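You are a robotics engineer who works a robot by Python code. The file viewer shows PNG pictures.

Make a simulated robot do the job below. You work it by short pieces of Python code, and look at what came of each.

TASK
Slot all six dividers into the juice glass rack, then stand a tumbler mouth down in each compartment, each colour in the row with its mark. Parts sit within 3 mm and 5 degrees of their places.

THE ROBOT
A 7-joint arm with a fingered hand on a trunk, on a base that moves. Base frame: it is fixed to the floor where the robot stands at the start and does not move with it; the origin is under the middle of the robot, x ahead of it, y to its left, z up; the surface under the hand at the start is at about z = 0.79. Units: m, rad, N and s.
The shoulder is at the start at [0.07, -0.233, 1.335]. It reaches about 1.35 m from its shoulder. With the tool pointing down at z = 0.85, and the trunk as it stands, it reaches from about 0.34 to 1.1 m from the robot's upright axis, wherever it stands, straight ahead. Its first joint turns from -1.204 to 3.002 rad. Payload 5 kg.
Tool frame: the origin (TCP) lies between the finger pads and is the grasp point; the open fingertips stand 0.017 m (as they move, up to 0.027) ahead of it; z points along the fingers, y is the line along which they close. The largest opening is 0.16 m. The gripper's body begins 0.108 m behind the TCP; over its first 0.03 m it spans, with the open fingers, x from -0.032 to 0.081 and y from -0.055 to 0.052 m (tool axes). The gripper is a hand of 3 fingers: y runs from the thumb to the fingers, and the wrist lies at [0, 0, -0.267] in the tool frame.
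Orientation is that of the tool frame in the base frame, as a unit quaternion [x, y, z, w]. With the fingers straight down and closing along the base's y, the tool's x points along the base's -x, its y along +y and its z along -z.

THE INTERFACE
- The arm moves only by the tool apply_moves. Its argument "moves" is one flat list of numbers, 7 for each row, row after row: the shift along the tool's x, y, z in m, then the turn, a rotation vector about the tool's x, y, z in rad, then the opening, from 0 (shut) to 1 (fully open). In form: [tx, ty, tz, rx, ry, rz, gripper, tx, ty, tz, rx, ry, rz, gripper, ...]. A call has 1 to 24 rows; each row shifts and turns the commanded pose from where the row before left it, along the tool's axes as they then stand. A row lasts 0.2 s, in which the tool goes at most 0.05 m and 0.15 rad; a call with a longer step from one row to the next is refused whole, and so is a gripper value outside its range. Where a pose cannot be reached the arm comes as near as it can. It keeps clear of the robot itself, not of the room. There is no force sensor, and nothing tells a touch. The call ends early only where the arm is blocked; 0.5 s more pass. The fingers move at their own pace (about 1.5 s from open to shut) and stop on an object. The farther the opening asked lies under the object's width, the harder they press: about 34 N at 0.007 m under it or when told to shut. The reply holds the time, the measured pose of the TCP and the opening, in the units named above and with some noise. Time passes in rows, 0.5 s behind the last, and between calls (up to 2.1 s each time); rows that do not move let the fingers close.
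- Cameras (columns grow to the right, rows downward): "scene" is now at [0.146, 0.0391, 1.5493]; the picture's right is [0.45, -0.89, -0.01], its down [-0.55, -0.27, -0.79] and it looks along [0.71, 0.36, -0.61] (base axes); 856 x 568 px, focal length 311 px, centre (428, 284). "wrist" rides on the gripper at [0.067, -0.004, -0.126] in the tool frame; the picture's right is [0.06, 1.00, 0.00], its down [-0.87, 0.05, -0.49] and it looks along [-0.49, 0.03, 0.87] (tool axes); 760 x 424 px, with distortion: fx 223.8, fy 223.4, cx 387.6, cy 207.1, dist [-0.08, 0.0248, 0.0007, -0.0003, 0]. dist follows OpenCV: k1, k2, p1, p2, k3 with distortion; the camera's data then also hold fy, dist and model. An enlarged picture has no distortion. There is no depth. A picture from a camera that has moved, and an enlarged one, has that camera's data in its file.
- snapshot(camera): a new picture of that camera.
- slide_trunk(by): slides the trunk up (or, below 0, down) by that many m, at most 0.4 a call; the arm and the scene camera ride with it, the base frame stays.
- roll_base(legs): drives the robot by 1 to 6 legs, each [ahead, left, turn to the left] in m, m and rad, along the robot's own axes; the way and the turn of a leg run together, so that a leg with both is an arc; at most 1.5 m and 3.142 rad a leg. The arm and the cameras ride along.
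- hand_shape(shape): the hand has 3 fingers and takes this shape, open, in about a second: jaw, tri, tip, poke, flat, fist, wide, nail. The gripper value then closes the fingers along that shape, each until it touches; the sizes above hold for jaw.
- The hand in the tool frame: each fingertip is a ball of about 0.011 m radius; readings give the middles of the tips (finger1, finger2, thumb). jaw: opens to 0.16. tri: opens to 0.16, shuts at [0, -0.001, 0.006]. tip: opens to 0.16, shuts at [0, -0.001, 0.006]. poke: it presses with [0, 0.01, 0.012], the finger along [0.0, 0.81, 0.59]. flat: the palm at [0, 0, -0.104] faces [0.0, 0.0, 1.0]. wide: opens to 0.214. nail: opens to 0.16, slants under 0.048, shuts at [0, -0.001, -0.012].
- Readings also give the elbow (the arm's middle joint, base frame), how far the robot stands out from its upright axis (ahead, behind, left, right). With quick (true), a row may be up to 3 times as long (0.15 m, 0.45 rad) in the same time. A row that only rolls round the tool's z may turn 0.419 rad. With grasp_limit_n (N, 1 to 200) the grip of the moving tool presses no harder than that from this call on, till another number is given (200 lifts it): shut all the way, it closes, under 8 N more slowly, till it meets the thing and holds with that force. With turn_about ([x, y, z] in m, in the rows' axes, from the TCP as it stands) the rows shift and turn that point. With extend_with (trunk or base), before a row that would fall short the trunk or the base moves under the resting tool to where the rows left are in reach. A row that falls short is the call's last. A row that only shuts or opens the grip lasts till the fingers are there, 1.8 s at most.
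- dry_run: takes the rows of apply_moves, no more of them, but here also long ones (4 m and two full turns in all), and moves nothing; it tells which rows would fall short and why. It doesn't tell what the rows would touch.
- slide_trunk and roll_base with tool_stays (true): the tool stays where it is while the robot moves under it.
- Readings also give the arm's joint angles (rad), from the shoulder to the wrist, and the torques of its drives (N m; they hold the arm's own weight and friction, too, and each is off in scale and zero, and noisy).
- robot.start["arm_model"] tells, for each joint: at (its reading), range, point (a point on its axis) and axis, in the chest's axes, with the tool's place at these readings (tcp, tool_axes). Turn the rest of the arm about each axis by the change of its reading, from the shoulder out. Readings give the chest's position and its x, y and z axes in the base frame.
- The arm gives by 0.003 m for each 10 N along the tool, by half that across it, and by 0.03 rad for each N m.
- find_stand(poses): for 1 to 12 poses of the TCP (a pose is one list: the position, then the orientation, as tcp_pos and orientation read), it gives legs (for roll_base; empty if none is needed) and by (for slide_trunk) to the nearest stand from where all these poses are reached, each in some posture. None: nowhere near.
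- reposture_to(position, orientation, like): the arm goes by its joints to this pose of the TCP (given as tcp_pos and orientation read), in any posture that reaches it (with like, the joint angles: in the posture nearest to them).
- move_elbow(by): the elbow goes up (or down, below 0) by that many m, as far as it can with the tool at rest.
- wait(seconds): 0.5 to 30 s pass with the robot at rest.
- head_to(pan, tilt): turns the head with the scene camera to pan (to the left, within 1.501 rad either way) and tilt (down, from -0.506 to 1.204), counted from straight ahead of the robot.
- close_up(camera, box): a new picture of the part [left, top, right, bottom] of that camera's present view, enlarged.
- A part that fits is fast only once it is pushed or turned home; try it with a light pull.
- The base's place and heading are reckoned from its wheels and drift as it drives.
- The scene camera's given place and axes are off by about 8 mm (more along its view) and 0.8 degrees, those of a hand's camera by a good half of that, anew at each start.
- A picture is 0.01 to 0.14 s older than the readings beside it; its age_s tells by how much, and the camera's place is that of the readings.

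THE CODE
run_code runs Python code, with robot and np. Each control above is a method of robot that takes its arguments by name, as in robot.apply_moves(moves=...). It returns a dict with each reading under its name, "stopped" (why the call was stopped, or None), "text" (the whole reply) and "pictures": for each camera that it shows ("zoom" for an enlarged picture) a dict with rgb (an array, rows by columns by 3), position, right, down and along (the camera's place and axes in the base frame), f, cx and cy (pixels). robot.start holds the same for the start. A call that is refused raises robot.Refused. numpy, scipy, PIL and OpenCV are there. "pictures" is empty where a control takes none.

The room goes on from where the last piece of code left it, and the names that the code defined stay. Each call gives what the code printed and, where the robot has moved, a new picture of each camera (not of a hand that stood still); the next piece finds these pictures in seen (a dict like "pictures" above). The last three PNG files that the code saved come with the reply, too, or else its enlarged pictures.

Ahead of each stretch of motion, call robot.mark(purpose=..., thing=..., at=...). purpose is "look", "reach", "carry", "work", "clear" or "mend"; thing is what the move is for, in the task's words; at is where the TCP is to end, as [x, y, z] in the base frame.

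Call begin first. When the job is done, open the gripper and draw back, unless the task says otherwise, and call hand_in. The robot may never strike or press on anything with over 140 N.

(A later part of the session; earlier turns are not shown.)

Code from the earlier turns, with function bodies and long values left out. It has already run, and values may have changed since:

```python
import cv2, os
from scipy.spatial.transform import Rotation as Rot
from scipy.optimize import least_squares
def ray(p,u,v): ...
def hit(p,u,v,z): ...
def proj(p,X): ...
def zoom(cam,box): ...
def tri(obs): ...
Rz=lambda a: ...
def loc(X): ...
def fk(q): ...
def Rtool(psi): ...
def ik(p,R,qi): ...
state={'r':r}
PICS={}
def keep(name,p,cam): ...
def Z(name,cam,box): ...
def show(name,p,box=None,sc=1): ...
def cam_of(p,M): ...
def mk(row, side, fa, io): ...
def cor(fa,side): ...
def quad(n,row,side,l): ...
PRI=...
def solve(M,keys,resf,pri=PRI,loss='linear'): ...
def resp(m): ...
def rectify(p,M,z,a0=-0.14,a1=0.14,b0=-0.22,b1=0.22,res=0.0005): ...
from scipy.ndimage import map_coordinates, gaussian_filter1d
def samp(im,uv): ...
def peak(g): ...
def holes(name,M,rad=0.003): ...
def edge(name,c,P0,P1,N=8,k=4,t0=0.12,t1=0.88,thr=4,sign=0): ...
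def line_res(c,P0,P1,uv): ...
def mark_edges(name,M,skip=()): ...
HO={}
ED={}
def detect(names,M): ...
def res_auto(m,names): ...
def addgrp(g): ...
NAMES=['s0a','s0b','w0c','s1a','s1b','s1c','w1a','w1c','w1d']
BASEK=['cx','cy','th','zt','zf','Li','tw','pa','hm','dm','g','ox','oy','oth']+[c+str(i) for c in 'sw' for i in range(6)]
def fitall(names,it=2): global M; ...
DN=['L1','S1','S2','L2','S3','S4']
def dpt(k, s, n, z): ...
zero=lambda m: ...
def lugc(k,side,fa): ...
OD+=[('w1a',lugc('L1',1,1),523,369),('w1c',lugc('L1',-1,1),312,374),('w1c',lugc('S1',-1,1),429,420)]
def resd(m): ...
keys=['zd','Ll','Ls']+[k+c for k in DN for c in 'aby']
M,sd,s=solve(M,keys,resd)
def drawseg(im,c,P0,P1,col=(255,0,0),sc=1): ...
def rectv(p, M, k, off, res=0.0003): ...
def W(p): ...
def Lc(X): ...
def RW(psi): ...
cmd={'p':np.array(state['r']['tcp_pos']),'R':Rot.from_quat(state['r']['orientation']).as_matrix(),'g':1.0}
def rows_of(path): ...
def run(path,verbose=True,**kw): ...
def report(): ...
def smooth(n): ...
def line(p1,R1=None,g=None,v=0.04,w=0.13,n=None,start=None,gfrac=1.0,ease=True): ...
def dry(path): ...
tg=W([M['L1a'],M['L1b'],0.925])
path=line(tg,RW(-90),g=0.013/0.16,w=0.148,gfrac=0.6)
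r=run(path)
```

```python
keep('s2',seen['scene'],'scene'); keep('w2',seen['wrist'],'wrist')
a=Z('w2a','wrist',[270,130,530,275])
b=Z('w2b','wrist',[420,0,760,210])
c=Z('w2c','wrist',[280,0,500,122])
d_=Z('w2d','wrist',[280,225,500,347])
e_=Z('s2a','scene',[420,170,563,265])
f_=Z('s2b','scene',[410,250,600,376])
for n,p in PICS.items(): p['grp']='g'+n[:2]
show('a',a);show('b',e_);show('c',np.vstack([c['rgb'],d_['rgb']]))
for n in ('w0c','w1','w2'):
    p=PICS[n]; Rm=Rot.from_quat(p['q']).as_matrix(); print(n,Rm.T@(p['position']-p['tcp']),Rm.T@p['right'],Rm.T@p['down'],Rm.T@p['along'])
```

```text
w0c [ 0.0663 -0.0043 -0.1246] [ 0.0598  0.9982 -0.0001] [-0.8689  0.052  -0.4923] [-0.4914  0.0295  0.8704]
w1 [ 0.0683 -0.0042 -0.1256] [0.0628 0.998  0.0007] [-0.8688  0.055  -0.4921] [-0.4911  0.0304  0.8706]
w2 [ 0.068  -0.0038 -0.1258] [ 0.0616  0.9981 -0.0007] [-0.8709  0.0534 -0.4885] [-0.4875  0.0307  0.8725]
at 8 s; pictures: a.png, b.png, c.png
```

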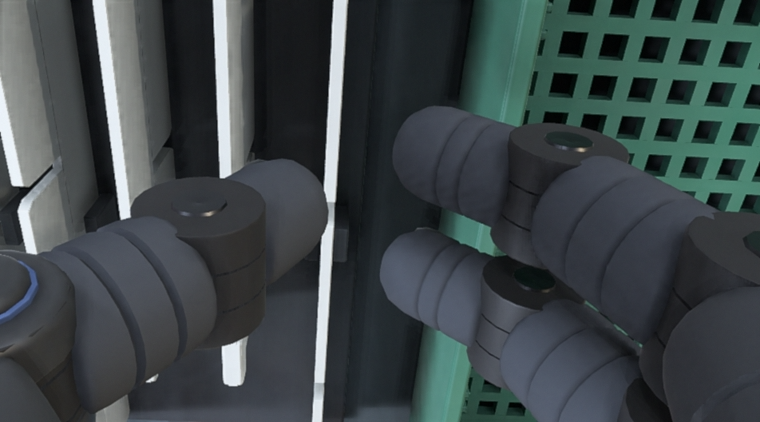

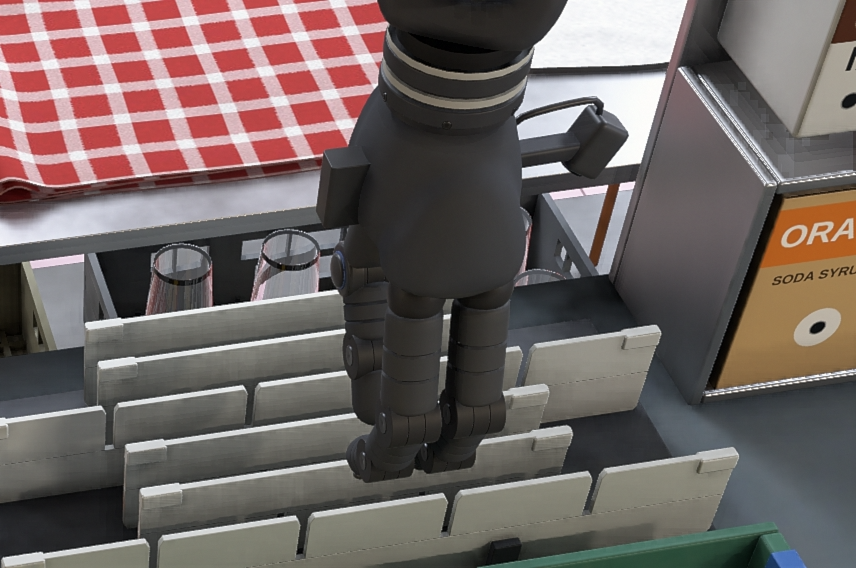

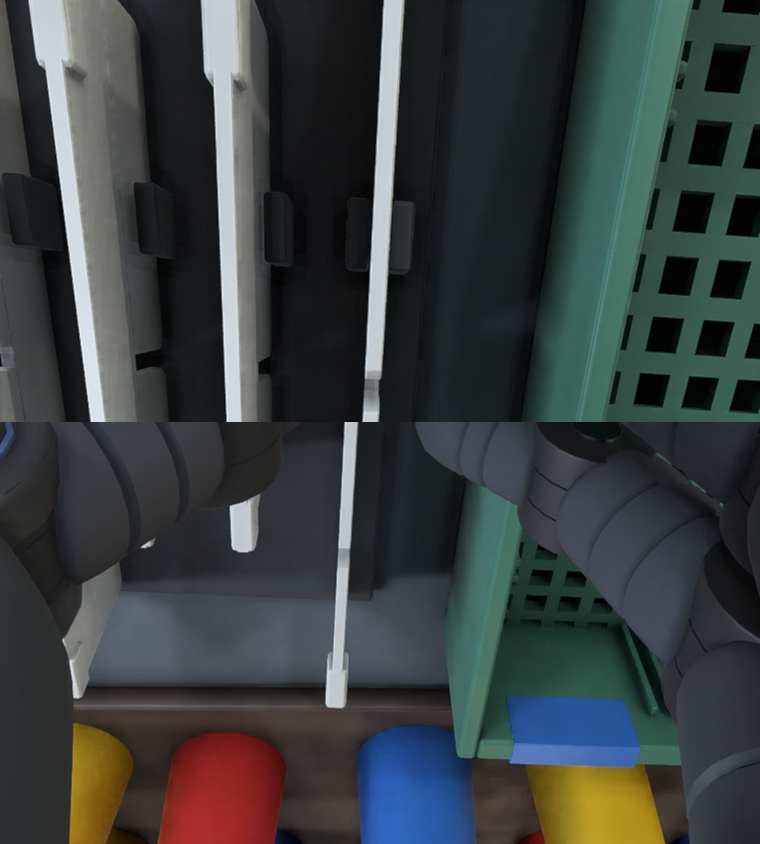

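```python
for g in ('gs2','gw2'): addgrp(g)
NEW=['w2b','w2c','w2a','s2b']
for it in range(3):
    detect(NEW,M); print({n:len(HO[n]) for n in NEW})
    sd=fitall(NAMES+NEW)
NAMES+=NEW
def prn(sd):
    for k in BASEK: print(k,round(M[k],4),round(sd[k],4),end=' | ')
    print()
    for g in sorted({PICS[n]['grp'] for n in NAMES}): print(g,np.array([M[f'{g}_{i}'] for i in range(6)])*1000)
prn(sd)
for n in NEW:
    e=res_auto(M,[n])*0.8; print(n,len(HO[n]),len(ED[n]),np.sqrt((e**2).mean()).round(2))
# camera in tool frame
ct=np.array([0.0675,-0.004,-0.1255]); Rc=np.array([[0.061,0.998,0],[-0.8695,0.053,-0.491],[-0.490,0.030,0.871]]).T
U,_,Vt=np.linalg.svd(Rc); Rc=U@Vt
def camtool(p,M):
    R=Rc@Rot.from_rotvec([M['w3'],M['w4'],M['w5']]).as_matrix()
    q={k:p[k] for k in ('f','cx','cy','fy','dist') if k in p}; q.update(position=ct+Rc@[M['w0'],M['w1'],M['w2']],right=R[:,0],down=R[:,1],along=R[:,2]); return q
c=camtool(PICS['w2a'],M); print(c)
def onx(c,u,v,x):
    d=ray(c,u,v); return c['position']+d*(x-c['position'][0])/d[0]
print('tips proj',proj(c,np.array(state['r']['fingertips'])))
for x in (0.011,0.013,0.015): print('thumb dist joint',onx(c,199,206,x),'rim',onx(c,132,206,x),onx(c,265,210,x),' f1',onx(c,568,141,0.015+x),onx(c,628,150,0.015+x),'f2',onx(c,534,279,-0.015+x))
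cw=camtool(PICS['w2'],M)
print(onx(cw,253,233,0.016),onx(cw,541,215,0.029))
im=PICS['w2a']['rgb'].copy(); im=cv2.resize(im,None,fx=2,fy=2,interpolation=cv2.INTER_CUBIC)
def sphere(im,c,X,r,sc=1,col=(255,0,0)):
    d=X-c['position']; L=np.linalg.norm(d); d/=L; e1=np.cross(d,[0.3,0.5,0.8]); e1/=np.linalg.norm(e1); e2=np.cross(d,e1)
    t=np.linspace(0,2*np.pi,60)[:,None]; rr=r*np.sqrt(1-r*r/L/L)
    u=(proj(c,X-d*r*r/L+rr*(np.cos(t)*e1+np.sin(t)*e2))+.5)*sc-.5
    cv2.polylines(im,[np.round(u*16).astype(np.int32)],True,col,1,cv2.LINE_AA,4)
for X in state['r']['fingertips']: sphere(im,c,np.array(X),0.011,2)
show('a',im)
```

```text
{'w2b': 0, 'w2c': 0, 'w2a': 0, 's2b': 279}
{'w2b': 0, 'w2c': 0, 'w2a': 0, 's2b': 280}
{'w2b': 0, 'w2c': 0, 'w2a': 0, 's2b': 280}
cx 0.7089 0.0031 | cy 0.135 0.0024 | th 0.3309 0.0034 | zt 0.8651 0.0037 | zf 0.805 0.004 | Li 0.1974 0.0011 | tw 0.013 0.0001 | pa 0.0794 0.0004 | hm 0.0257 0.0001 | dm 0.0222 0.0002 | g 0.0158 0.0001 | ox 0.0035 0.0011 | oy 0.0 0.0016 | oth 0.0108 0.0014 | s0 0.0029 0.0018 | s1 -0.0018 0.0023 | s2 -0.0233 0.0024 | s3 0.001 0.0009 | s4 -0.0015 0.0025 | s5 -0.0019 0.0025 | w0 0.0001 0.0022 | w1 -0.0042 0.0025 | w2 0.0029 0.0029 | w3 0.0082 0.0012 | w4 0.0018 0.0019 | w5 0.0011 0.003 | 
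gs0 [ 0.0185 -0.325  -0.0635  0.2002 -0.0694 -0.7387]
gs1 [ 0.0473  0.1624  0.1369 -0.0298  0.0718  0.498 ]
gs2 [-0.0781  0.1457  0.1096  0.028   0.0007  0.3303]
gw0 [-0.0067  0.3209 -0.3205  0.853   0.996   0.1652]
gw1 [ 0.0196 -0.304   0.1375 -0.3512 -0.4623 -0.1741]
gw2 [0. 0. 0. 0. 0. 0.]
Traceback (most recent call last):
  File "code15", line 13, in <module>
    e=res_auto(M,[n])*0.8; print(n,len(HO[n]),len(ED[n]),np.sqrt((e**2).mean()).round(2))
      ~~~~~~~~^^^^^^^
  File "code11", line 85, in res_auto
    return np.concatenate(out)
           ~~~~~~~~~~~~~~^^^^^
ValueError: need at least one array to concatenate
at 8 s; pictures: none, as the robot has not moved
```

```python
im=rectify(PICS['w2b'],M,M['zf']).copy()
for i in range(-7,7):
    for j in range(-12,12):
        cv2.circle(im,(int(round((0.22-(j+.5)*M['g'])/0.0005)),int(round((0.14-(i+.5)*M['g'])/0.0005))),2,(255,0,0),-1)
show('a',im); show('b',PICS['w2b'])
```

```text
at 8 s; pictures: a.png, b.png
```

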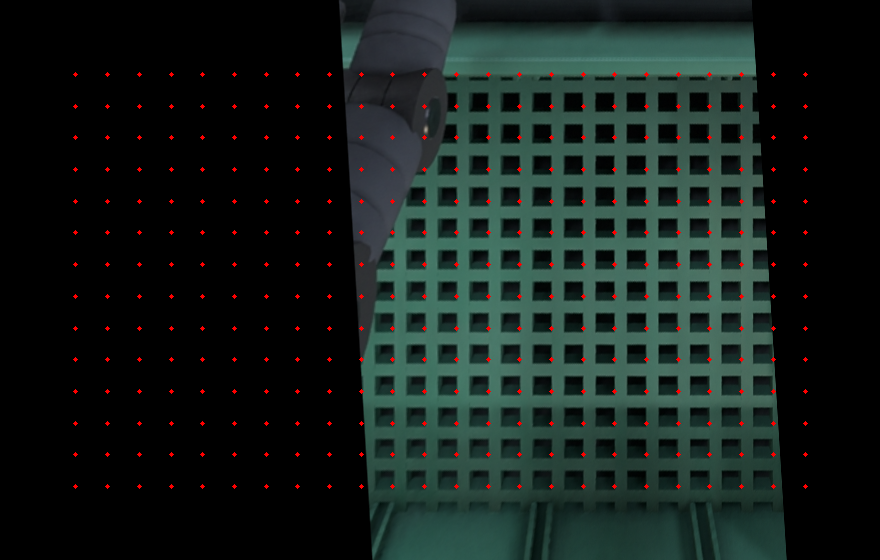

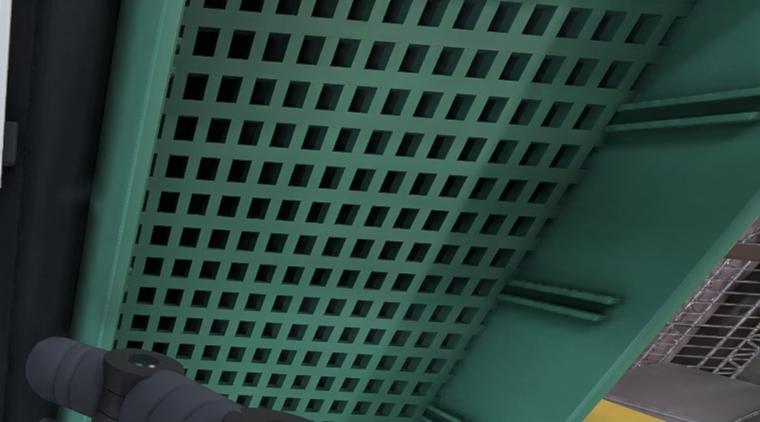

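```python
def phase(name,m):
    im=rectify(PICS[name],m,m['zf'],-0.105,0.105,-0.185,0.185,0.001).astype(np.float32)
    A,B=np.meshgrid(np.arange(0.105,-0.105,-0.001),np.arange(0.185,-0.185,-0.001),indexing='ij')
    bl=cv2.blur(im,(16,16)); mask=(bl[...,1]>1.35*bl[...,0])&(bl[...,1]>20)&(cv2.erode((im.sum(2)>0).astype(np.uint8)|cv2.dilate((im.sum(2)>60).astype(np.uint8),np.ones((9,9))),np.ones((17,17)))>0)
    d=-(im[...,1]-bl[...,1])*mask; g=m['g']
    return np.array([np.angle((d*np.exp(2j*np.pi*(X/g-0.5))).sum())*g/2/np.pi for X in (A,B)])
def locate(names,m,verbose=True):
    # pose of one group of pictures against the rack alone
    g=PICS[names[0]]['grp']; addgrp(g); m=dict(m); [m.setdefault(f'{g}_{i}',0.) for i in range(6)]
    ph=phase(names[0],m); m[g+'_0']-=ph[0]; m[g+'_1']-=ph[1]
    gk=[f'{g}_{i}' for i in range(6)]
    for it in range(3):
        detect(names,m); use=[n for n in names if len(HO[n])+len(ED[n])]
        m,sd,s=solve(m,gk,lambda mm:2*np.arcsinh(res_auto(mm,use)/2),pri={k:0.01 for k in gk})
    if verbose: print(g,'phase',ph,{n:(len(HO[n]),len(ED[n]),np.sqrt((res_auto(m,[n])**2).mean()).round(2)*0.8) for n in use},'off',np.array([m[k] for k in gk])*1000)
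    return m,use
NAMES=[n for n in NAMES if n not in NEW]
M,use=locate(['w2b','w2c','w2a','w2d'],M)
NAMES+=use+['s2b']
sd=fitall(NAMES); prn(sd)
ct=np.array([0.0675,-0.004,-0.1255]); Rc=np.array([[0.061,0.998,0],[-0.8695,0.053,-0.491],[-0.490,0.030,0.871]]).T
U,_,Vt=np.linalg.svd(Rc); Rc=U@Vt
def camtool(p,M):
    R=Rc@Rot.from_rotvec([M['w3'],M['w4'],M['w5']]).as_matrix()
    q={k:p[k] for k in ('f','cx','cy','fy','dist') if k in p}; q.update(position=ct+Rc@[M['w0'],M['w1'],M['w2']],right=R[:,0],down=R[:,1],along=R[:,2]); return q
c=camtool(PICS['w2a'],M); print(c)
def onx(c,u,v,x):
    d=ray(c,u,v); return c['position']+d*(x-c['position'][0])/d[0]
print('tips proj',proj(c,np.array(state['r']['fingertips'])))
for x in (0.011,0.013,0.015): print('thumb dist joint',onx(c,199,206,x),'rim',onx(c,132,206,x),onx(c,265,210,x),' f1',onx(c,568,141,0.015+x),onx(c,628,150,0.015+x),'f2',onx(c,534,279,-0.015+x))
cw=camtool(PICS['w2'],M)
print(onx(cw,253,233,0.016),onx(cw,541,215,0.029))
im=PICS['w2a']['rgb'].copy(); im=cv2.resize(im,None,fx=2,fy=2,interpolation=cv2.INTER_CUBIC)
def sphere(im,c,X,r,sc=1,col=(255,0,0)):
    d=X-c['position']; L=np.linalg.norm(d); d/=L; e1=np.cross(d,[0.3,0.5,0.8]); e1/=np.linalg.norm(e1); e2=np.cross(d,e1)
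    t=np.linspace(0,2*np.pi,60)[:,None]; rr=r*np.sqrt(1-r*r/L/L)
    u=(proj(c,X-d*r*r/L+rr*(np.cos(t)*e1+np.sin(t)*e2))+.5)*sc-.5
    cv2.polylines(im,[np.round(u*16).astype(np.int32)],True,col,1,cv2.LINE_AA,4)
for X in state['r']['fingertips']: sphere(im,c,np.array(X),0.011,2)
show('a',im)
```

```text
gw2 phase [0.003  0.0047] {'w2b': (136, 0, np.float64(0.08000000000000002)), 'w2c': (7, 0, np.float64(0.23199999999999998)), 'w2a': (16, 0, np.float64(0.08800000000000001)), 'w2d': (5, 0, np.float64(0.144))} off [-1.3877 -5.6318  1.4359  1.8126  0.1587 -1.4267]
cx 0.7068 0.0007 | cy 0.1374 0.0006 | th 0.3333 0.0023 | zt 0.8643 0.0028 | zf 0.8042 0.0029 | Li 0.1972 0.0004 | tw 0.013 0.0001 | pa 0.0793 0.0002 | hm 0.0256 0.0001 | dm 0.0221 0.0001 | g 0.0158 0.0 | ox 0.0039 0.0009 | oy 0.0003 0.0009 | oth 0.0107 0.0013 | s0 0.0014 0.0015 | s1 0.0003 0.0019 | s2 -0.0235 0.0023 | s3 0.001 0.0009 | s4 -0.0032 0.0018 | s5 -0.0035 0.0018 | w0 0.0027 0.0006 | w1 -0.0059 0.0014 | w2 0.0024 0.0023 | w3 0.0076 0.001 | w4 0.0027 0.0014 | w5 -0.0005 0.0021 | 
gs0 [ 0.108  -0.1641  0.1012  0.5918 -0.1332 -0.6104]
gs1 [-0.0592  0.1134  0.0565 -0.2106  0.1522  0.5124]
gs2 [-0.1579  0.098   0.0436 -0.1519  0.1154  0.3411]
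gw0 [-0.0946  0.1604 -0.7324  0.567   1.5719  0.6095]
gw1 [ 0.1819 -0.0013 -0.391  -0.1766 -0.0073  0.3449]
gw2 [ 0.0222 -0.2064  0.9223  0.9692  0.2847 -0.8017]
{'f': 625.7, 'cx': 342.3, 'cy': 224.5, 'position': array([ 0.0716, -0.0015, -0.1205]), 'right': array([ 0.0626,  0.998 , -0.0022]), 'down': array([-0.8732,  0.0538, -0.4844]), 'along': array([-0.4833,  0.0322,  0.8749])}
tips proj [[408.8571 178.0452]
 [392.6285 287.2917]
 [249.0657 228.0824]]
thumb dist joint [ 0.011  -0.0269 -0.0062] rim [ 0.011  -0.0401 -0.0078] [ 0.011  -0.0134 -0.0064]  f1 [0.026  0.0495 0.0039] [0.026  0.0611 0.0007] f2 [-0.004   0.0465 -0.004 ]
thumb dist joint [ 0.013  -0.0261 -0.01  ] rim [ 0.013  -0.0388 -0.0115] [ 0.013  -0.013  -0.0101]  f1 [ 0.028   0.0473 -0.0015] [ 0.028   0.0584 -0.0046] f2 [-0.002   0.0452 -0.0071]
thumb dist joint [ 0.015  -0.0253 -0.0137] rim [ 0.015  -0.0376 -0.0152] [ 0.015  -0.0126 -0.0139]  f1 [ 0.03    0.0451 -0.007 ] [ 0.03    0.0556 -0.0099] f2 [ 0.      0.0439 -0.0102]
[ 0.016  -0.0529 -0.0477] [ 0.029   0.0658 -0.043 ]
at 8 s; pictures: a.png
```

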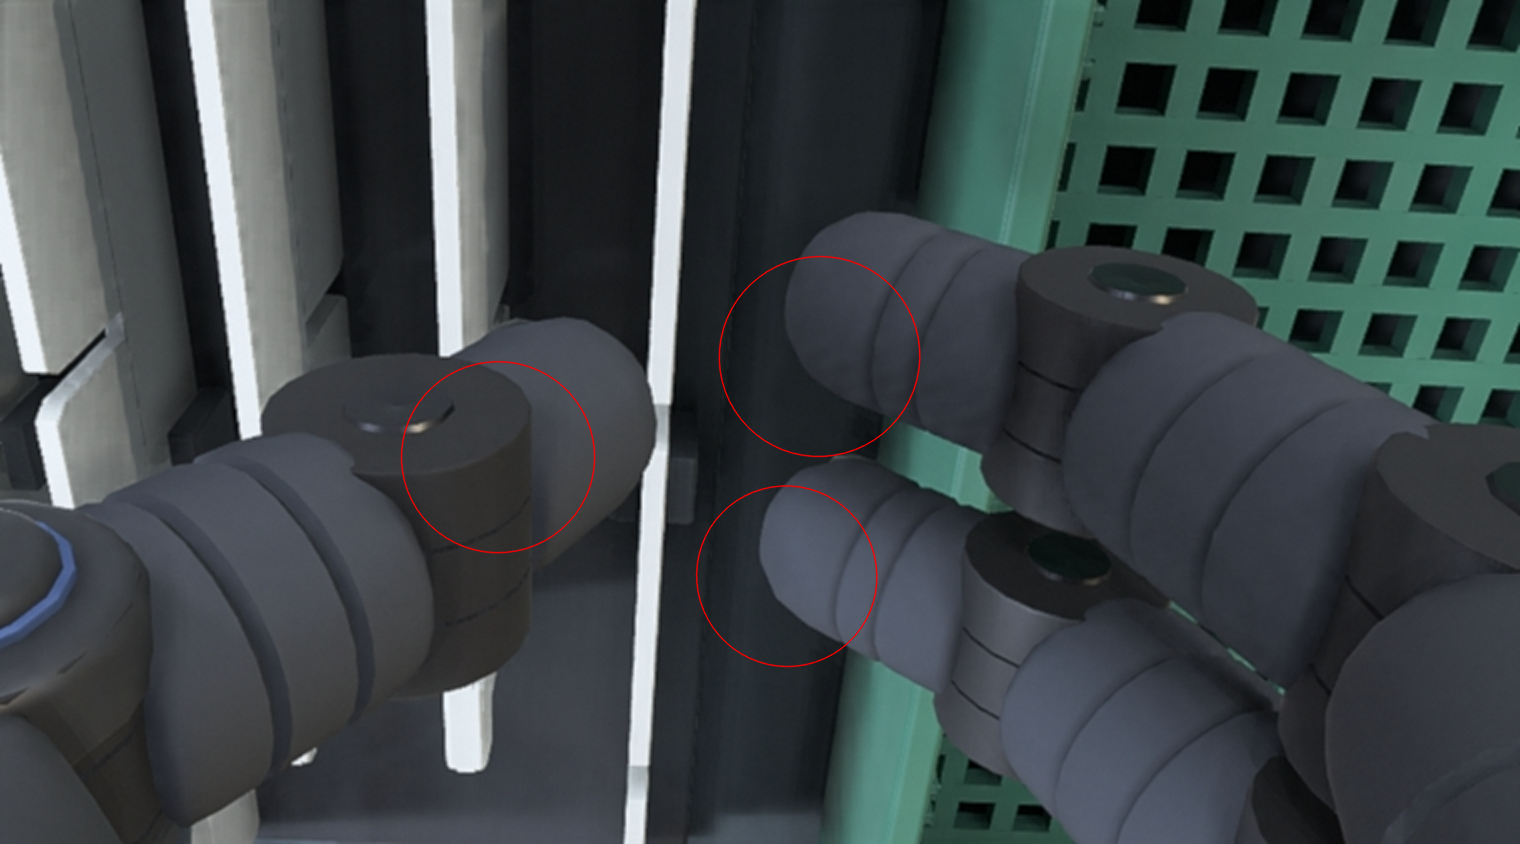

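```python
M['gw2_1']+=M['g']
M,use=locate(['w2b','w2c','w2a','w2d'],M)
sd=fitall(NAMES); prn(sd)
c=camtool(PICS['w2a'],M); print(c)
im=cv2.resize(PICS['w2a']['rgb'],None,fx=2,fy=2,interpolation=cv2.INTER_CUBIC)
for X in state['r']['fingertips']: sphere(im,c,np.array(X),0.011,2)
show('a',im)
def rack_lines(M):
    L=[]; Wi=1.5*M['pa']; Li=2.5*M['pa']; zt=M['zt']; zf=M['zf']
    for z in (zt,zf):
        cs=[np.array([sa*Wi,sb*Li,z]) for sa,sb in[(1,1),(1,-1),(-1,-1),(-1,1)]]
        L+=[(cs[i],cs[(i+1)%4]) for i in range(4)]
    for o in(-0.003,0.003):
        for s in(-1,1):
            for k in(-.5,.5): L.append((np.array([k*M['pa']+o,s*(Li-0.005),zf]),np.array([k*M['pa']+o,s*(Li-0.005),zf+0.045])))
            for k in(-1.5,-.5,.5,1.5): L.append((np.array([s*(Wi-0.005),k*M['pa']+o,zf]),np.array([s*(Wi-0.005),k*M['pa']+o,zf+0.045])))
    return L
def div_lines(k,M):
    L=[]
    for fa in(-1,1): L.append((dpt(k,lambda m,L:L,lambda m:fa*m['td'],zero)(M),dpt(k,lambda m,L:-L,lambda m:fa*m['td'],zero)(M)))
    for s in(-1,1): L.append((lugc(k,s,1)(M),lugc(k,s,-1)(M)))
    return L
def overlay(n,L,sc=1,col=(255,0,0),im=None):
    if im is None: im=cv2.resize(PICS[n]['rgb'],None,fx=sc,fy=sc,interpolation=cv2.INTER_CUBIC)
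    c=cam_of(PICS[n],M)
    for P0,P1 in L: drawseg(im,c,P0,P1,col,sc)
    return im
keys=['zd','Ll','Ls']+[k+c for k in DN for c in 'aby']
M,sd,s=solve(M,keys,resd)
for k in keys: print(k,round(M[k],4),end=' | ')
L=rack_lines(M)+sum([div_lines(k,M) for k in DN],[])
show('b',np.vstack([overlay('w2b',L),overlay('w2c',L),overlay('w2d',L)]))
```

```text
gw2 phase [ 0.0004 -0.0001] {'w2b': (136, 0, np.float64(0.096)), 'w2c': (7, 0, np.float64(0.2)), 'w2a': (16, 0, np.float64(0.128)), 'w2d': (5, 5, np.float64(0.32000000000000006))} off [-0.0517 15.4481  1.0827  1.5942 -0.2177 -0.924 ]
cx 0.7138 0.0007 | cy 0.1314 0.0006 | th 0.3289 0.0023 | zt 0.8615 0.0028 | zf 0.8009 0.0029 | Li 0.1991 0.0004 | tw 0.0131 0.0001 | pa 0.08 0.0002 | hm 0.0259 0.0001 | dm 0.0223 0.0001 | g 0.016 0.0 | ox 0.0027 0.0009 | oy -0.0021 0.0009 | oth 0.0109 0.0013 | s0 0.0043 0.0015 | s1 -0.0036 0.0019 | s2 -0.0248 0.0023 | s3 0.0011 0.0009 | s4 -0.0001 0.0018 | s5 -0.0004 0.0018 | w0 -0.0035 0.0006 | w1 -0.001 0.0014 | w2 0.0052 0.0023 | w3 0.0075 0.001 | w4 0.0004 0.0014 | w5 0.0032 0.0021 | 
gs0 [-0.0208 -0.2541  0.0119 -0.0453 -0.1323 -0.8336]
gs1 [0.045  0.1132 0.115  0.1101 0.0589 0.4934]
gs2 [-0.0789  0.1031  0.0741  0.1502 -0.0142  0.3136]
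gw0 [ 0.0274  0.244  -0.3495  1.0089  1.4319  0.4   ]
gw1 [-0.0061 -0.3404  0.0942 -0.1976  0.225   0.2798]
gw2 [ 0.0336  0.1342  0.0546  1.2204 -0.174  -0.9135]
{'f': 625.7, 'cx': 342.3, 'cy': 224.5, 'position': array([ 0.0656, -0.0073, -0.1205]), 'right': array([ 0.0584,  0.9983, -0.002 ]), 'down': array([-0.8734,  0.0501, -0.4845]), 'along': array([-0.4836,  0.03  ,  0.8748])}
zd 0.8614 | Ll 0.1986 | Ls 0.1187 | L1a 0.179 | L1b -0.0161 | L1y -0.0016 | S1a 0.2129 | S1b -0.0159 | S1y -0.001 | S2a 0.2464 | S2b -0.0159 | S2y -0.0041 | L2a 0.2804 | L2b -0.0165 | L2y -0.0029 | S3a 0.3146 | S3b -0.0163 | S3y -0.007 | S4a 0.3485 | S4b -0.0162 | S4y -0.006 |
at 8 s; pictures: a.png, b.png
```

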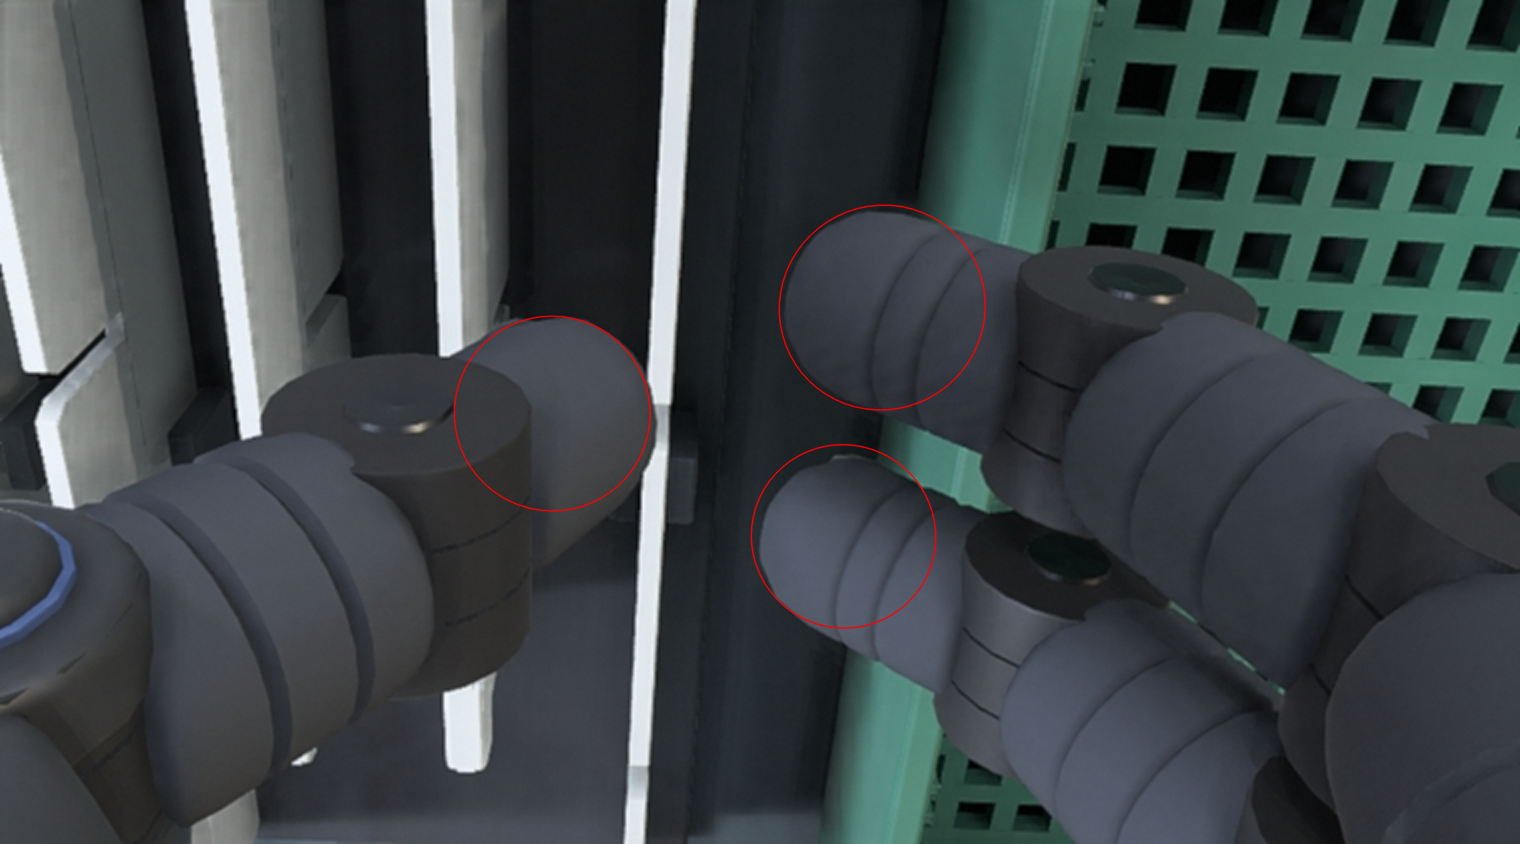

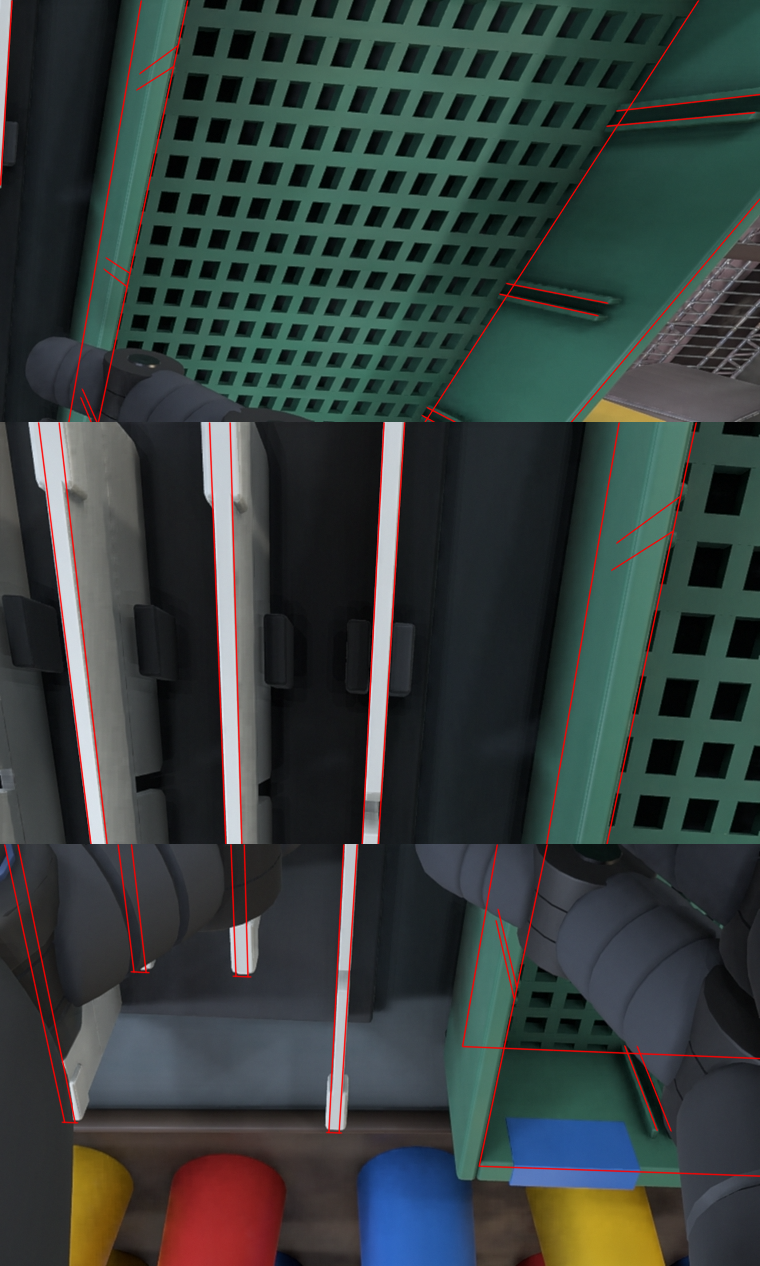

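```python
h=Z('s2h','scene',[468,208,518,256]); h['grp']='gs2'
def tool_from_wrist(n,M):
    # tool pose in the rack frame, from the located wrist camera
    c=cam_of(PICS[n],M); t=camtool(PICS[n],M)
    Rw=np.stack([c['right'],c['down'],c['along']],1); Rt=np.stack([t['right'],t['down'],t['along']],1)
    R=Rw@Rt.T; return c['position']-R@t['position'],R
pT,RT=tool_from_wrist('w2b',M); print(pT,RT,Lc(state['r']['tcp_pos']),Lc(cmd['p']))
im=h['rgb'].copy(); im=(255*(im/255.)**0.6).astype(np.uint8); cs=cam_of(h,M)
im2=im.copy()
for X in state['r']['fingertips']: sphere(im2,cs,pT+RT@np.array(X),0.011)
show('a',im);show('b',im2)
c=camtool(PICS['w2a'],M)
for x in (0.011,0.012,0.013,0.014,0.015): print(x,'thumb',onx(c,199,203,x),'rim',onx(c,132,206,x),onx(c,265,207,x),' f1',onx(c,568,141,0.015+x),onx(c,628,150,0.015+x),'f2',onx(c,534,279,-0.015+x))
```

```text
[ 0.173  -0.0095  0.9251] [[ 0.0018 -1.     -0.001 ]
 [-1.     -0.0018  0.0027]
 [-0.0028  0.001  -1.    ]] [ 0.1732 -0.0088  0.9249] [ 0.174  -0.0105  0.925 ]
0.011 thumb [ 0.011  -0.0308 -0.0162] rim [ 0.011  -0.0424 -0.0188] [ 0.011  -0.0184 -0.0165]  f1 [ 0.026   0.0365 -0.0131] [ 0.026   0.0465 -0.016 ] f2 [-0.004   0.0363 -0.0136]
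0.012 thumb [ 0.012  -0.0303 -0.0182] rim [ 0.012  -0.0418 -0.0206] [ 0.012  -0.0182 -0.0184]  f1 [ 0.027   0.0354 -0.0158] [ 0.027   0.0451 -0.0187] f2 [-0.003   0.0357 -0.0152]
0.013 thumb [ 0.013  -0.0299 -0.0201] rim [ 0.013  -0.0412 -0.0225] [ 0.013  -0.018  -0.0203]  f1 [ 0.028   0.0343 -0.0185] [ 0.028   0.0437 -0.0213] f2 [-0.002   0.0351 -0.0167]
0.014 thumb [ 0.014  -0.0295 -0.022 ] rim [ 0.014  -0.0405 -0.0244] [ 0.014  -0.0178 -0.0222]  f1 [ 0.029   0.0332 -0.0212] [ 0.029   0.0424 -0.0239] f2 [-0.001   0.0345 -0.0182]
0.015 thumb [ 0.015  -0.029  -0.0239] rim [ 0.015  -0.0399 -0.0262] [ 0.015  -0.0176 -0.0241]  f1 [ 0.03    0.0321 -0.024 ] [ 0.03    0.041  -0.0266] f2 [ 0.      0.0338 -0.0198]
at 8 s; pictures: a.png, b.png
```

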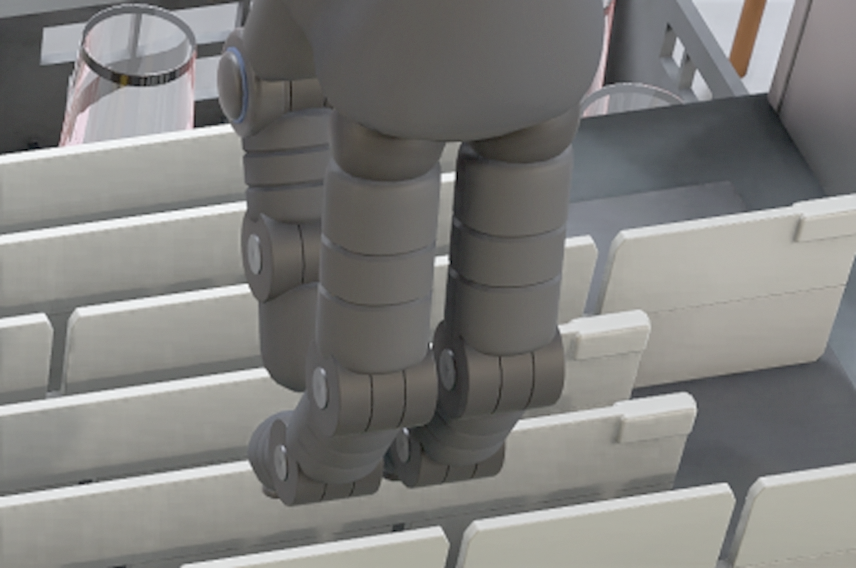

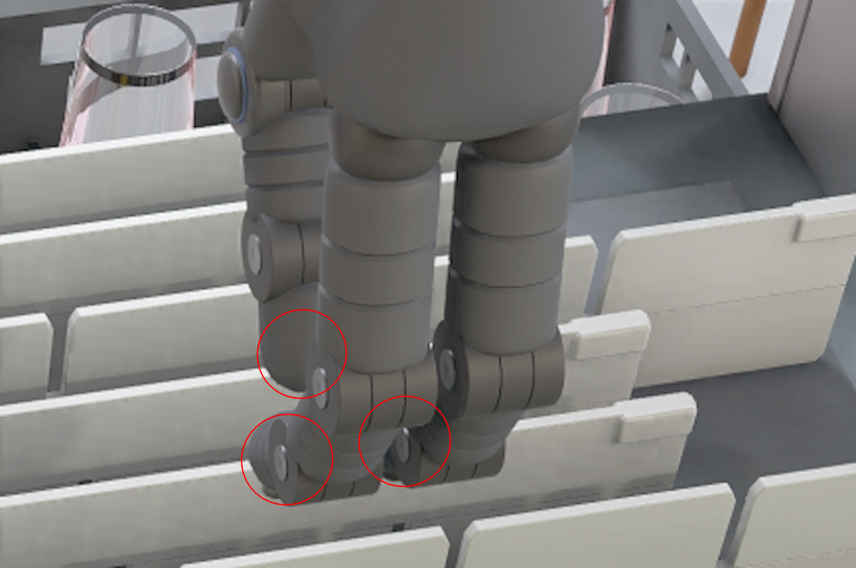

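```python
cst=dict(cs); cst.update(position=RT.T@(cs['position']-pT),right=RT.T@cs['right'],down=RT.T@cs['down'],along=RT.T@cs['along'])
cw=camtool(PICS['w2'],M)
def cap(x0,wc,wuv,suv):
    f=lambda v: np.r_[proj(wc,np.array([x0+v[0],v[1],v[2]]))[0]-wuv,(proj(cst,np.array([x0-v[0],v[1],v[2]]))[0]-suv)]
    s=least_squares(f,[0.012,0,-0.02],x_scale=0.001); return s.x,s.fun
print('thumb distal',cap(0,c,(199,203),(255,253)))
print('thumb mid',cap(0,cw,(253,231),(232,85)))
print('f2 distal',cap(-0.015,c,(534,277),(280,463)))
print('f1 distal',cap(0.015,c,(568,139),(403,445)))
print('f1 mid',cap(0.015,cw,(541,215),(447,369)))
for (u,v) in [(262,215),(262,302)]: print(onx(cst,u,v,-0.0135))
for (u,v) in [(283,420),(292,504)]: print(onx(cst,u,v,-0.026))
```

```text
thumb distal (array([ 0.0122, -0.0302, -0.019 ]), array([-0.122 ,  1.1729, -1.3632,  0.7684]))
thumb mid (array([ 0.0136, -0.0565, -0.0509]), array([ 0.0315, -0.0729,  0.029 , -0.0411]))
f2 distal (array([ 0.011 ,  0.0365, -0.013 ]), array([-0.0498,  0.2827, -0.2683,  0.1809]))
f1 distal (array([ 0.011 ,  0.0366, -0.013 ]), array([ 0.0609,  1.8974, -2.2916,  0.7916]))
f1 mid (array([ 0.0118,  0.0524, -0.0517]), array([-0.1019,  1.4926, -0.7776,  0.4129]))
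[-0.0135 -0.026  -0.0351]
[-0.0135 -0.0175 -0.0145]
[-0.026   0.034  -0.0247]
[-0.026   0.0472 -0.0098]
at 8 s; pictures: none, as the robot has not moved
```

```python
M.update(rf=0.0105,rt=0.0115)
def circ(c,X,r,ang):
    d=X-c['position']; L=np.linalg.norm(d); d/=L; e1=c['right']-d*(c['right']@d); e1/=np.linalg.norm(e1); e2=np.cross(d,e1)
    t=np.radians(ang)[:,None]; return X-d*r*r/L+r*np.sqrt(1-r*r/L/L)*(np.cos(t)*e1+np.sin(t)*e2)
TP=[]
def tipobs(n,i,a0,a1,k=7):
    p=PICS[n]; X=np.array(p['read']['fingertips'][i])
    if p['cam']=='wrist': c=camtool(p,M)
    else: c=cst
    P_=circ(c,X,M['rt'] if i==2 else M['rf'],np.linspace(a0,a1,14)); uv=[]
    for P0,P1 in zip(P_[:-1],P_[1:]):
        uv+=list(edge(n,c,P0,P1,N=1,k=k,t0=.5,t1=.5,thr=1.5))
    TP.append((n,i,X,np.array(uv)))
tipobs('w2a',0,140,290); tipobs('w2a',1,140,255); tipobs('w2a',2,-90,40)
tipobs('w0c',0,150,320,5); tipobs('w0c',1,150,310,5); tipobs('w1b',2,-100,20,9); tipobs('w0f',1,150,290,9)
def res_tip(m):
    out=[]
    for n,i,X,uv in TP:
        c=camtool(PICS[n],m); d=X-c['position']; L=np.linalg.norm(d)
        r_=np.array([np.linalg.norm(np.cross(d,ray(c,*u))) for u in uv]); out.append((r_-(m['rt'] if i==2 else m['rf']))/0.0005)
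    return np.concatenate(out)
gk=[f'{g}_{i}' for g in sorted({PICS[n]['grp'] for n in NAMES}) for i in range(6)]
M2,sd,s=solve(M,BASEK+gk+['rf','rt'],lambda m:np.r_[2*np.arcsinh(res_auto(m,NAMES)/2),np.arcsinh(res_tip(m))*0.6])
M_old=M; M=M2; prn(sd); print(M['rf'],M['rt']); print(np.round(res_tip(M)*0.5,1))
ims=[]
for n in ('w2a','w0c','w1b','w0f'):
    im=(255*(PICS[n]['rgb']/255.)**0.6).astype(np.uint8)
    for nn,i,X,uv in TP:
        if nn==n:
            sphere(im,camtool(PICS[n],M),X,M['rt'] if i==2 else M['rf'])
            for u in uv: cv2.circle(im,tuple(int(round(x)) for x in u),1,(0,255,0),-1)
    ims.append(im)
show('a',np.vstack([np.hstack(ims[:2]),np.hstack(ims[2:])]))
pT,RT=tool_from_wrist('w2b',M); print(pT,Lc(state['r']['tcp_pos']))
im=(255*(h['rgb']/255.)**0.6).astype(np.uint8); cs=cam_of(h,M)
for i,X in enumerate(state['r']['fingertips']): sphere(im,cs,pT+RT@np.array(X),M['rt'] if i==2 else M['rf'])
show('b',im)
```

```text
cx 0.7138 0.0005 | cy 0.1315 0.0005 | th 0.3283 0.002 | zt 0.8597 0.0009 | zf 0.7991 0.001 | Li 0.1991 0.0004 | tw 0.0131 0.0001 | pa 0.08 0.0002 | hm 0.0259 0.0001 | dm 0.0223 0.0001 | g 0.016 0.0 | ox 0.0024 0.0008 | oy -0.0021 0.0009 | oth 0.0112 0.0012 | s0 0.004 0.0014 | s1 -0.0025 0.0007 | s2 -0.0234 0.0014 | s3 0.0011 0.0009 | s4 0.0004 0.0016 | s5 0.0001 0.0017 | w0 -0.0036 0.0004 | w1 -0.0017 0.0003 | w2 0.0068 0.0006 | w3 0.0075 0.001 | w4 -0.0002 0.0013 | w5 0.0038 0.0018 | 
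gs0 [-0.063  -0.335  -0.0276 -0.168  -0.1135 -1.0599]
gs1 [0.0881 0.1485 0.1203 0.185  0.03   0.5792]
gs2 [-0.0458  0.131   0.0775  0.2308 -0.0535  0.4031]
gw0 [ 0.0686  0.3252 -0.3385  1.2405  1.3194  0.3457]
gw1 [ 0.0356 -0.1557  0.1065  0.0867  0.1784  0.5033]
gw2 [-0.083  -0.114   0.0619  1.1721  0.0216 -0.66  ]
0.010441485782012464 0.011765976181596232
[-0.   0.1  0.3  0.3  0.4  0.4  0.5  0.7  0.7  0.5  0.5  0.2  0.1 -0.  -0.1  0.  -0.  -0.2 -0.3 -0.2 -0.3 -0.3 -0.3 -0.3 -0.3 -0.6 -0.3 -0.2 -0.3 -0.3 -0.3
  0.2 -0.4 -0.5 -0.1 -0.1  0.1  2.  -0.4  0.9 -0.  -0.5  2.7  0.8  1.6  1.9  1.4  0.5 -0.3  1.4 -0.5 -0.4 -0.5  2.9 -0.5 -0.5 -0.5 -0.4 -0.2 -0.2 -0.3  0.3
  0.2  0.2  0.3  0.3  0.3  0.2  0.1  0.1 -0.5 -0.3  1.1  2.6]
[ 0.1728 -0.0096  0.9251] [ 0.1731 -0.0088  0.9249]
at 8 s; pictures: a.png, b.png
```

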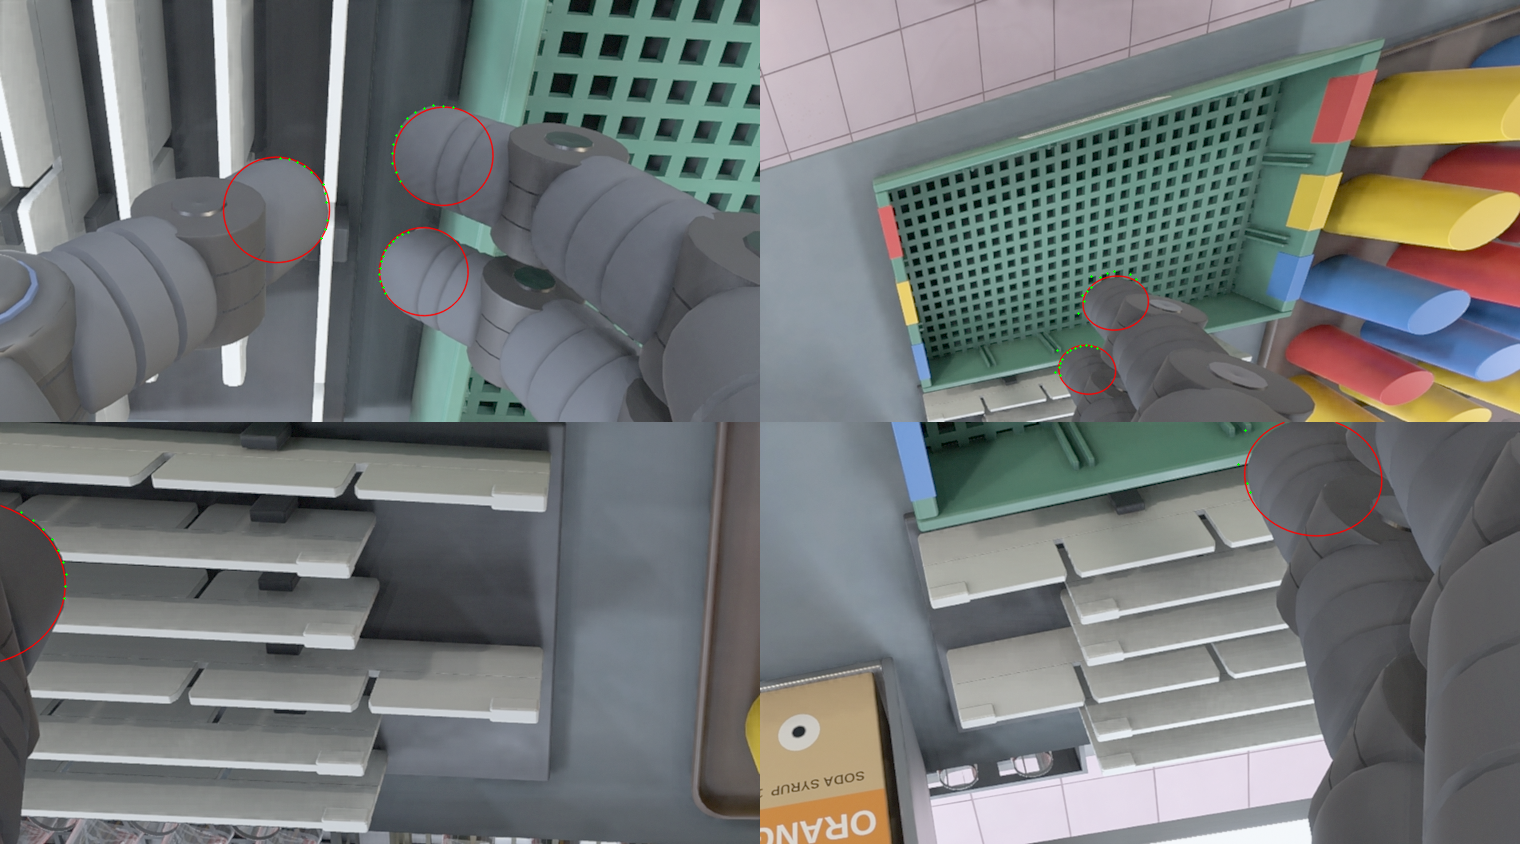

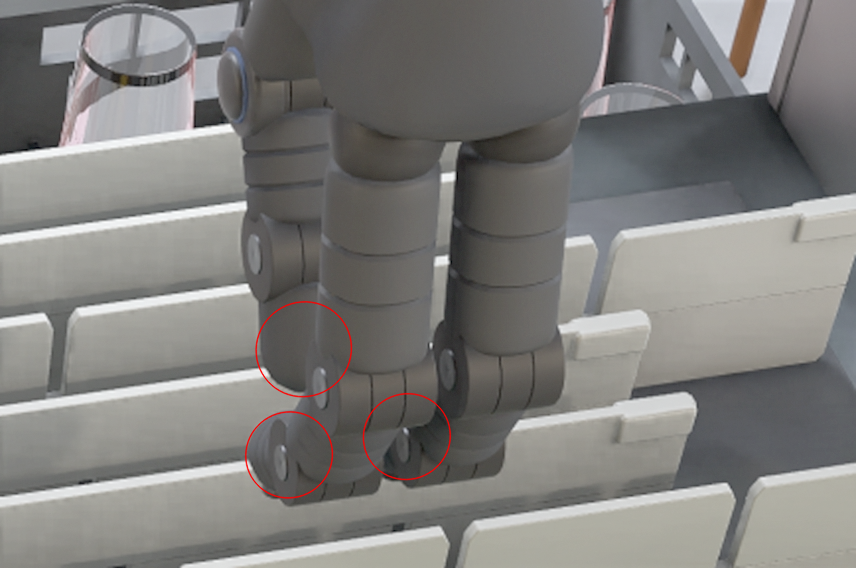

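```python
keys=['zd','Ll','Ls']+[k+c for k in DN for c in 'aby']
M,sd,s=solve(M,keys,resd)
def divedges(n,k,spans,fas=(-1,1),kpx=4):
    c=cam_of(PICS[n],M); out=[]
    for s0_,s1_ in spans:
        for fa in fas:
            f0=dpt(k,lambda m,L,s=s0_:s,lambda m,fa=fa:fa*m['td'],zero); f1=dpt(k,lambda m,L,s=s1_:s,lambda m,fa=fa:fa*m['td'],zero)
            uv=edge(n,c,f0(M),f1(M),N=6,k=kpx,thr=8)
            if len(uv): out.append((n,f0,f1,uv))
    return out
DE=[]
DE+=divedges('w2c','L1',[(-0.11,-0.05)])+divedges('w2a','L1',[(-0.03,0.0),(0.06,0.11)])+divedges('w2d','L1',[(0.05,0.11),(0.13,0.17)])
DE+=divedges('w2c','S1',[(-0.09,-0.04)])+divedges('w2c','S2',[(-0.09,-0.04)])+divedges('w2a','S1',[(-0.03,0.0)])+divedges('w2a','S2',[(-0.03,0.01)])+divedges('w2a','L2',[(-0.03,0.02)])
for k in DN: DE+=divedges('s1a',k,[(-0.095,-0.05),(-0.03,0.03),(0.05,0.095)]+([(-0.17,-0.13),(0.13,0.17)] if k[0]=='L' else []),kpx=2)
def rese(m,E):
    cams={n:cam_of(PICS[n],m) for n in {e[0] for e in E}}
    return np.concatenate([line_res(cams[n],f0(m),f1(m),uv) for n,f0,f1,uv in E])
M,sd,s=solve(M,keys+['td'],lambda m:np.r_[resd(m)*0.5,np.arcsinh(rese(m,DE)/0.5)])
for k in keys+['td']: print(k,round(M[k],4),end=' | ')
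print(np.std(rese(M,DE)))
bias=pT-Lc(cmd['p']); print('bias',bias)
tg=W([M['L1a']-0.001,M['L1b'],M['zd']-0.007+0.0058])
mid=tg.copy(); mid[2]=0.895
path=line(mid,RW(-90),g=0.009/0.16,n=2,ease=False); path+=line(tg,start=path[-1],n=4)
r=run(path)
```

```text
zd 0.8592 | Ll 0.1988 | Ls 0.1188 | L1a 0.1789 | L1b -0.0162 | L1y 0.0001 | S1a 0.2128 | S1b -0.016 | S1y 0.0006 | S2a 0.2467 | S2b -0.016 | S2y 0.0003 | L2a 0.2807 | L2b -0.0166 | L2y 0.0006 | S3a 0.3147 | S3b -0.0164 | S3y 0.0006 | S4a 0.3487 | S4b -0.0162 | S4y 0.0008 | td 0.0019 | 0.2175004538985376
bias [-0.0012  0.0008  0.0001]
t 9.4 tcp(rack) [ 0.1751 -0.0166  0.8595] meas-cmd mm [-2.8 -0.4  1.5] rot mrad [3.3 2.3 2.7] w 0.0088 
  tips [[0.0145, 0.0151, 0.0064], [-0.0145, 0.0156, 0.0073], [-0.0008, -0.0157, 0.0053]] 
  q [1.805, 0.763, -2.185, 1.765, -1.098, 0.079, -0.602] tau [35.82, -5.05, 15.04, -1.84, 0.08, 0.08, -0.68] chest [0.0679, 0.234, 1.3364]
at 9 s; pictures: scene, wrist
```

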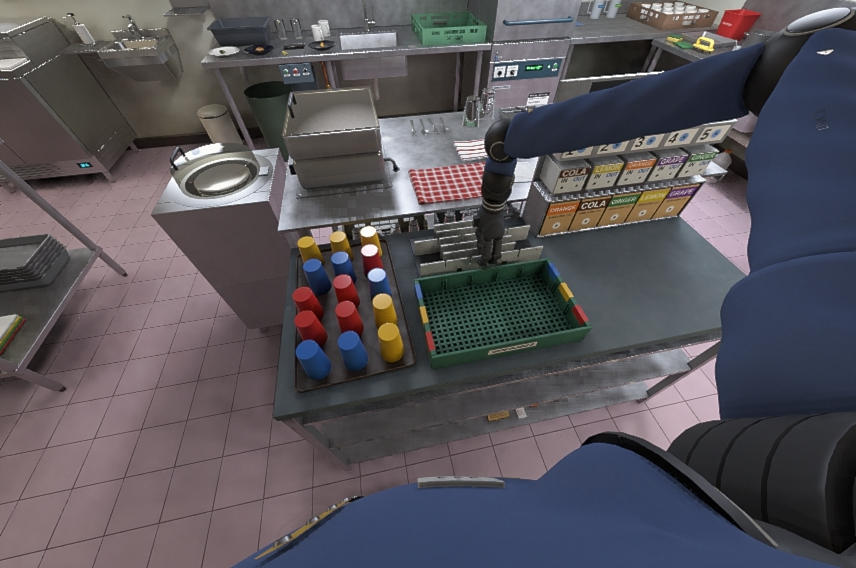

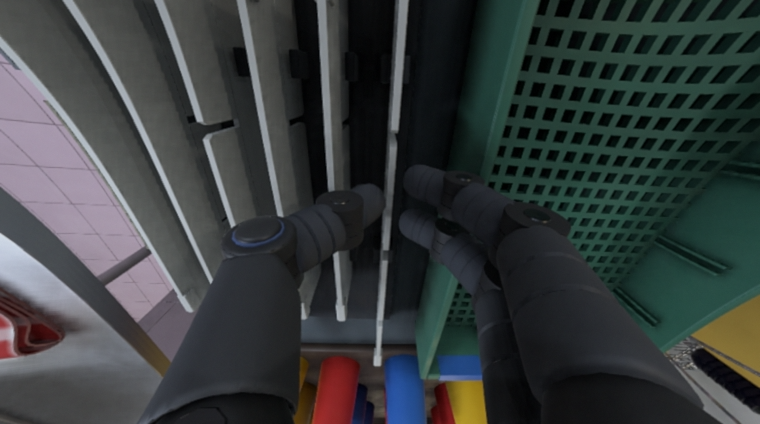

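```python
def grab(g,boxes):
    out=[]
    for i,(cam,b) in enumerate(boxes):
        n=f'{cam[0]}{g}{"abcdefgh"[i]}'; p=Z(n,cam,b); p['grp']=f'g{cam[0]}{g}'; addgrp(p['grp']); out.append(n)
    return out
ns=grab('3',[('wrist',[320,150,470,250]),('wrist',[470,0,760,200]),('wrist',[280,270,520,400]),('wrist',[300,0,520,122]),('scene',[450,225,530,278])])
M,use=locate(['w3b','w3c','w3d'],M)
pT,RT=tool_from_wrist('w3b',M); print('vision',pT,'reading',Lc(state['r']['tcp_pos']),'cmd',Lc(cmd['p']))
print('rot vis-cmd',1000*Rot.from_matrix(RT@(Rz(-M['th'])@cmd['R']).T).as_rotvec())
L=rack_lines(M)+sum([div_lines(k,M) for k in DN],[])
show('a',overlay('w3a',L,2)); show('b',np.vstack([overlay('w3d',L),overlay('w3c',L)])); show('c',PICS['s3e'])
```

```text
gw3 phase [-0.0017  0.0003] {'w3b': (86, 0, np.float64(0.128)), 'w3c': (5, 4, np.float64(0.36800000000000005))} off [ 1.738  -0.5229 -0.4807 -0.4763  0.6517 -1.381 ]
vision [ 0.1756 -0.0162  0.86  ] reading [ 0.1751 -0.0166  0.8595] cmd [ 0.1779 -0.0162  0.858 ]
rot vis-cmd [2.6243 4.2686 2.2705]
at 9 s; pictures: a.png, b.png, c.png
```

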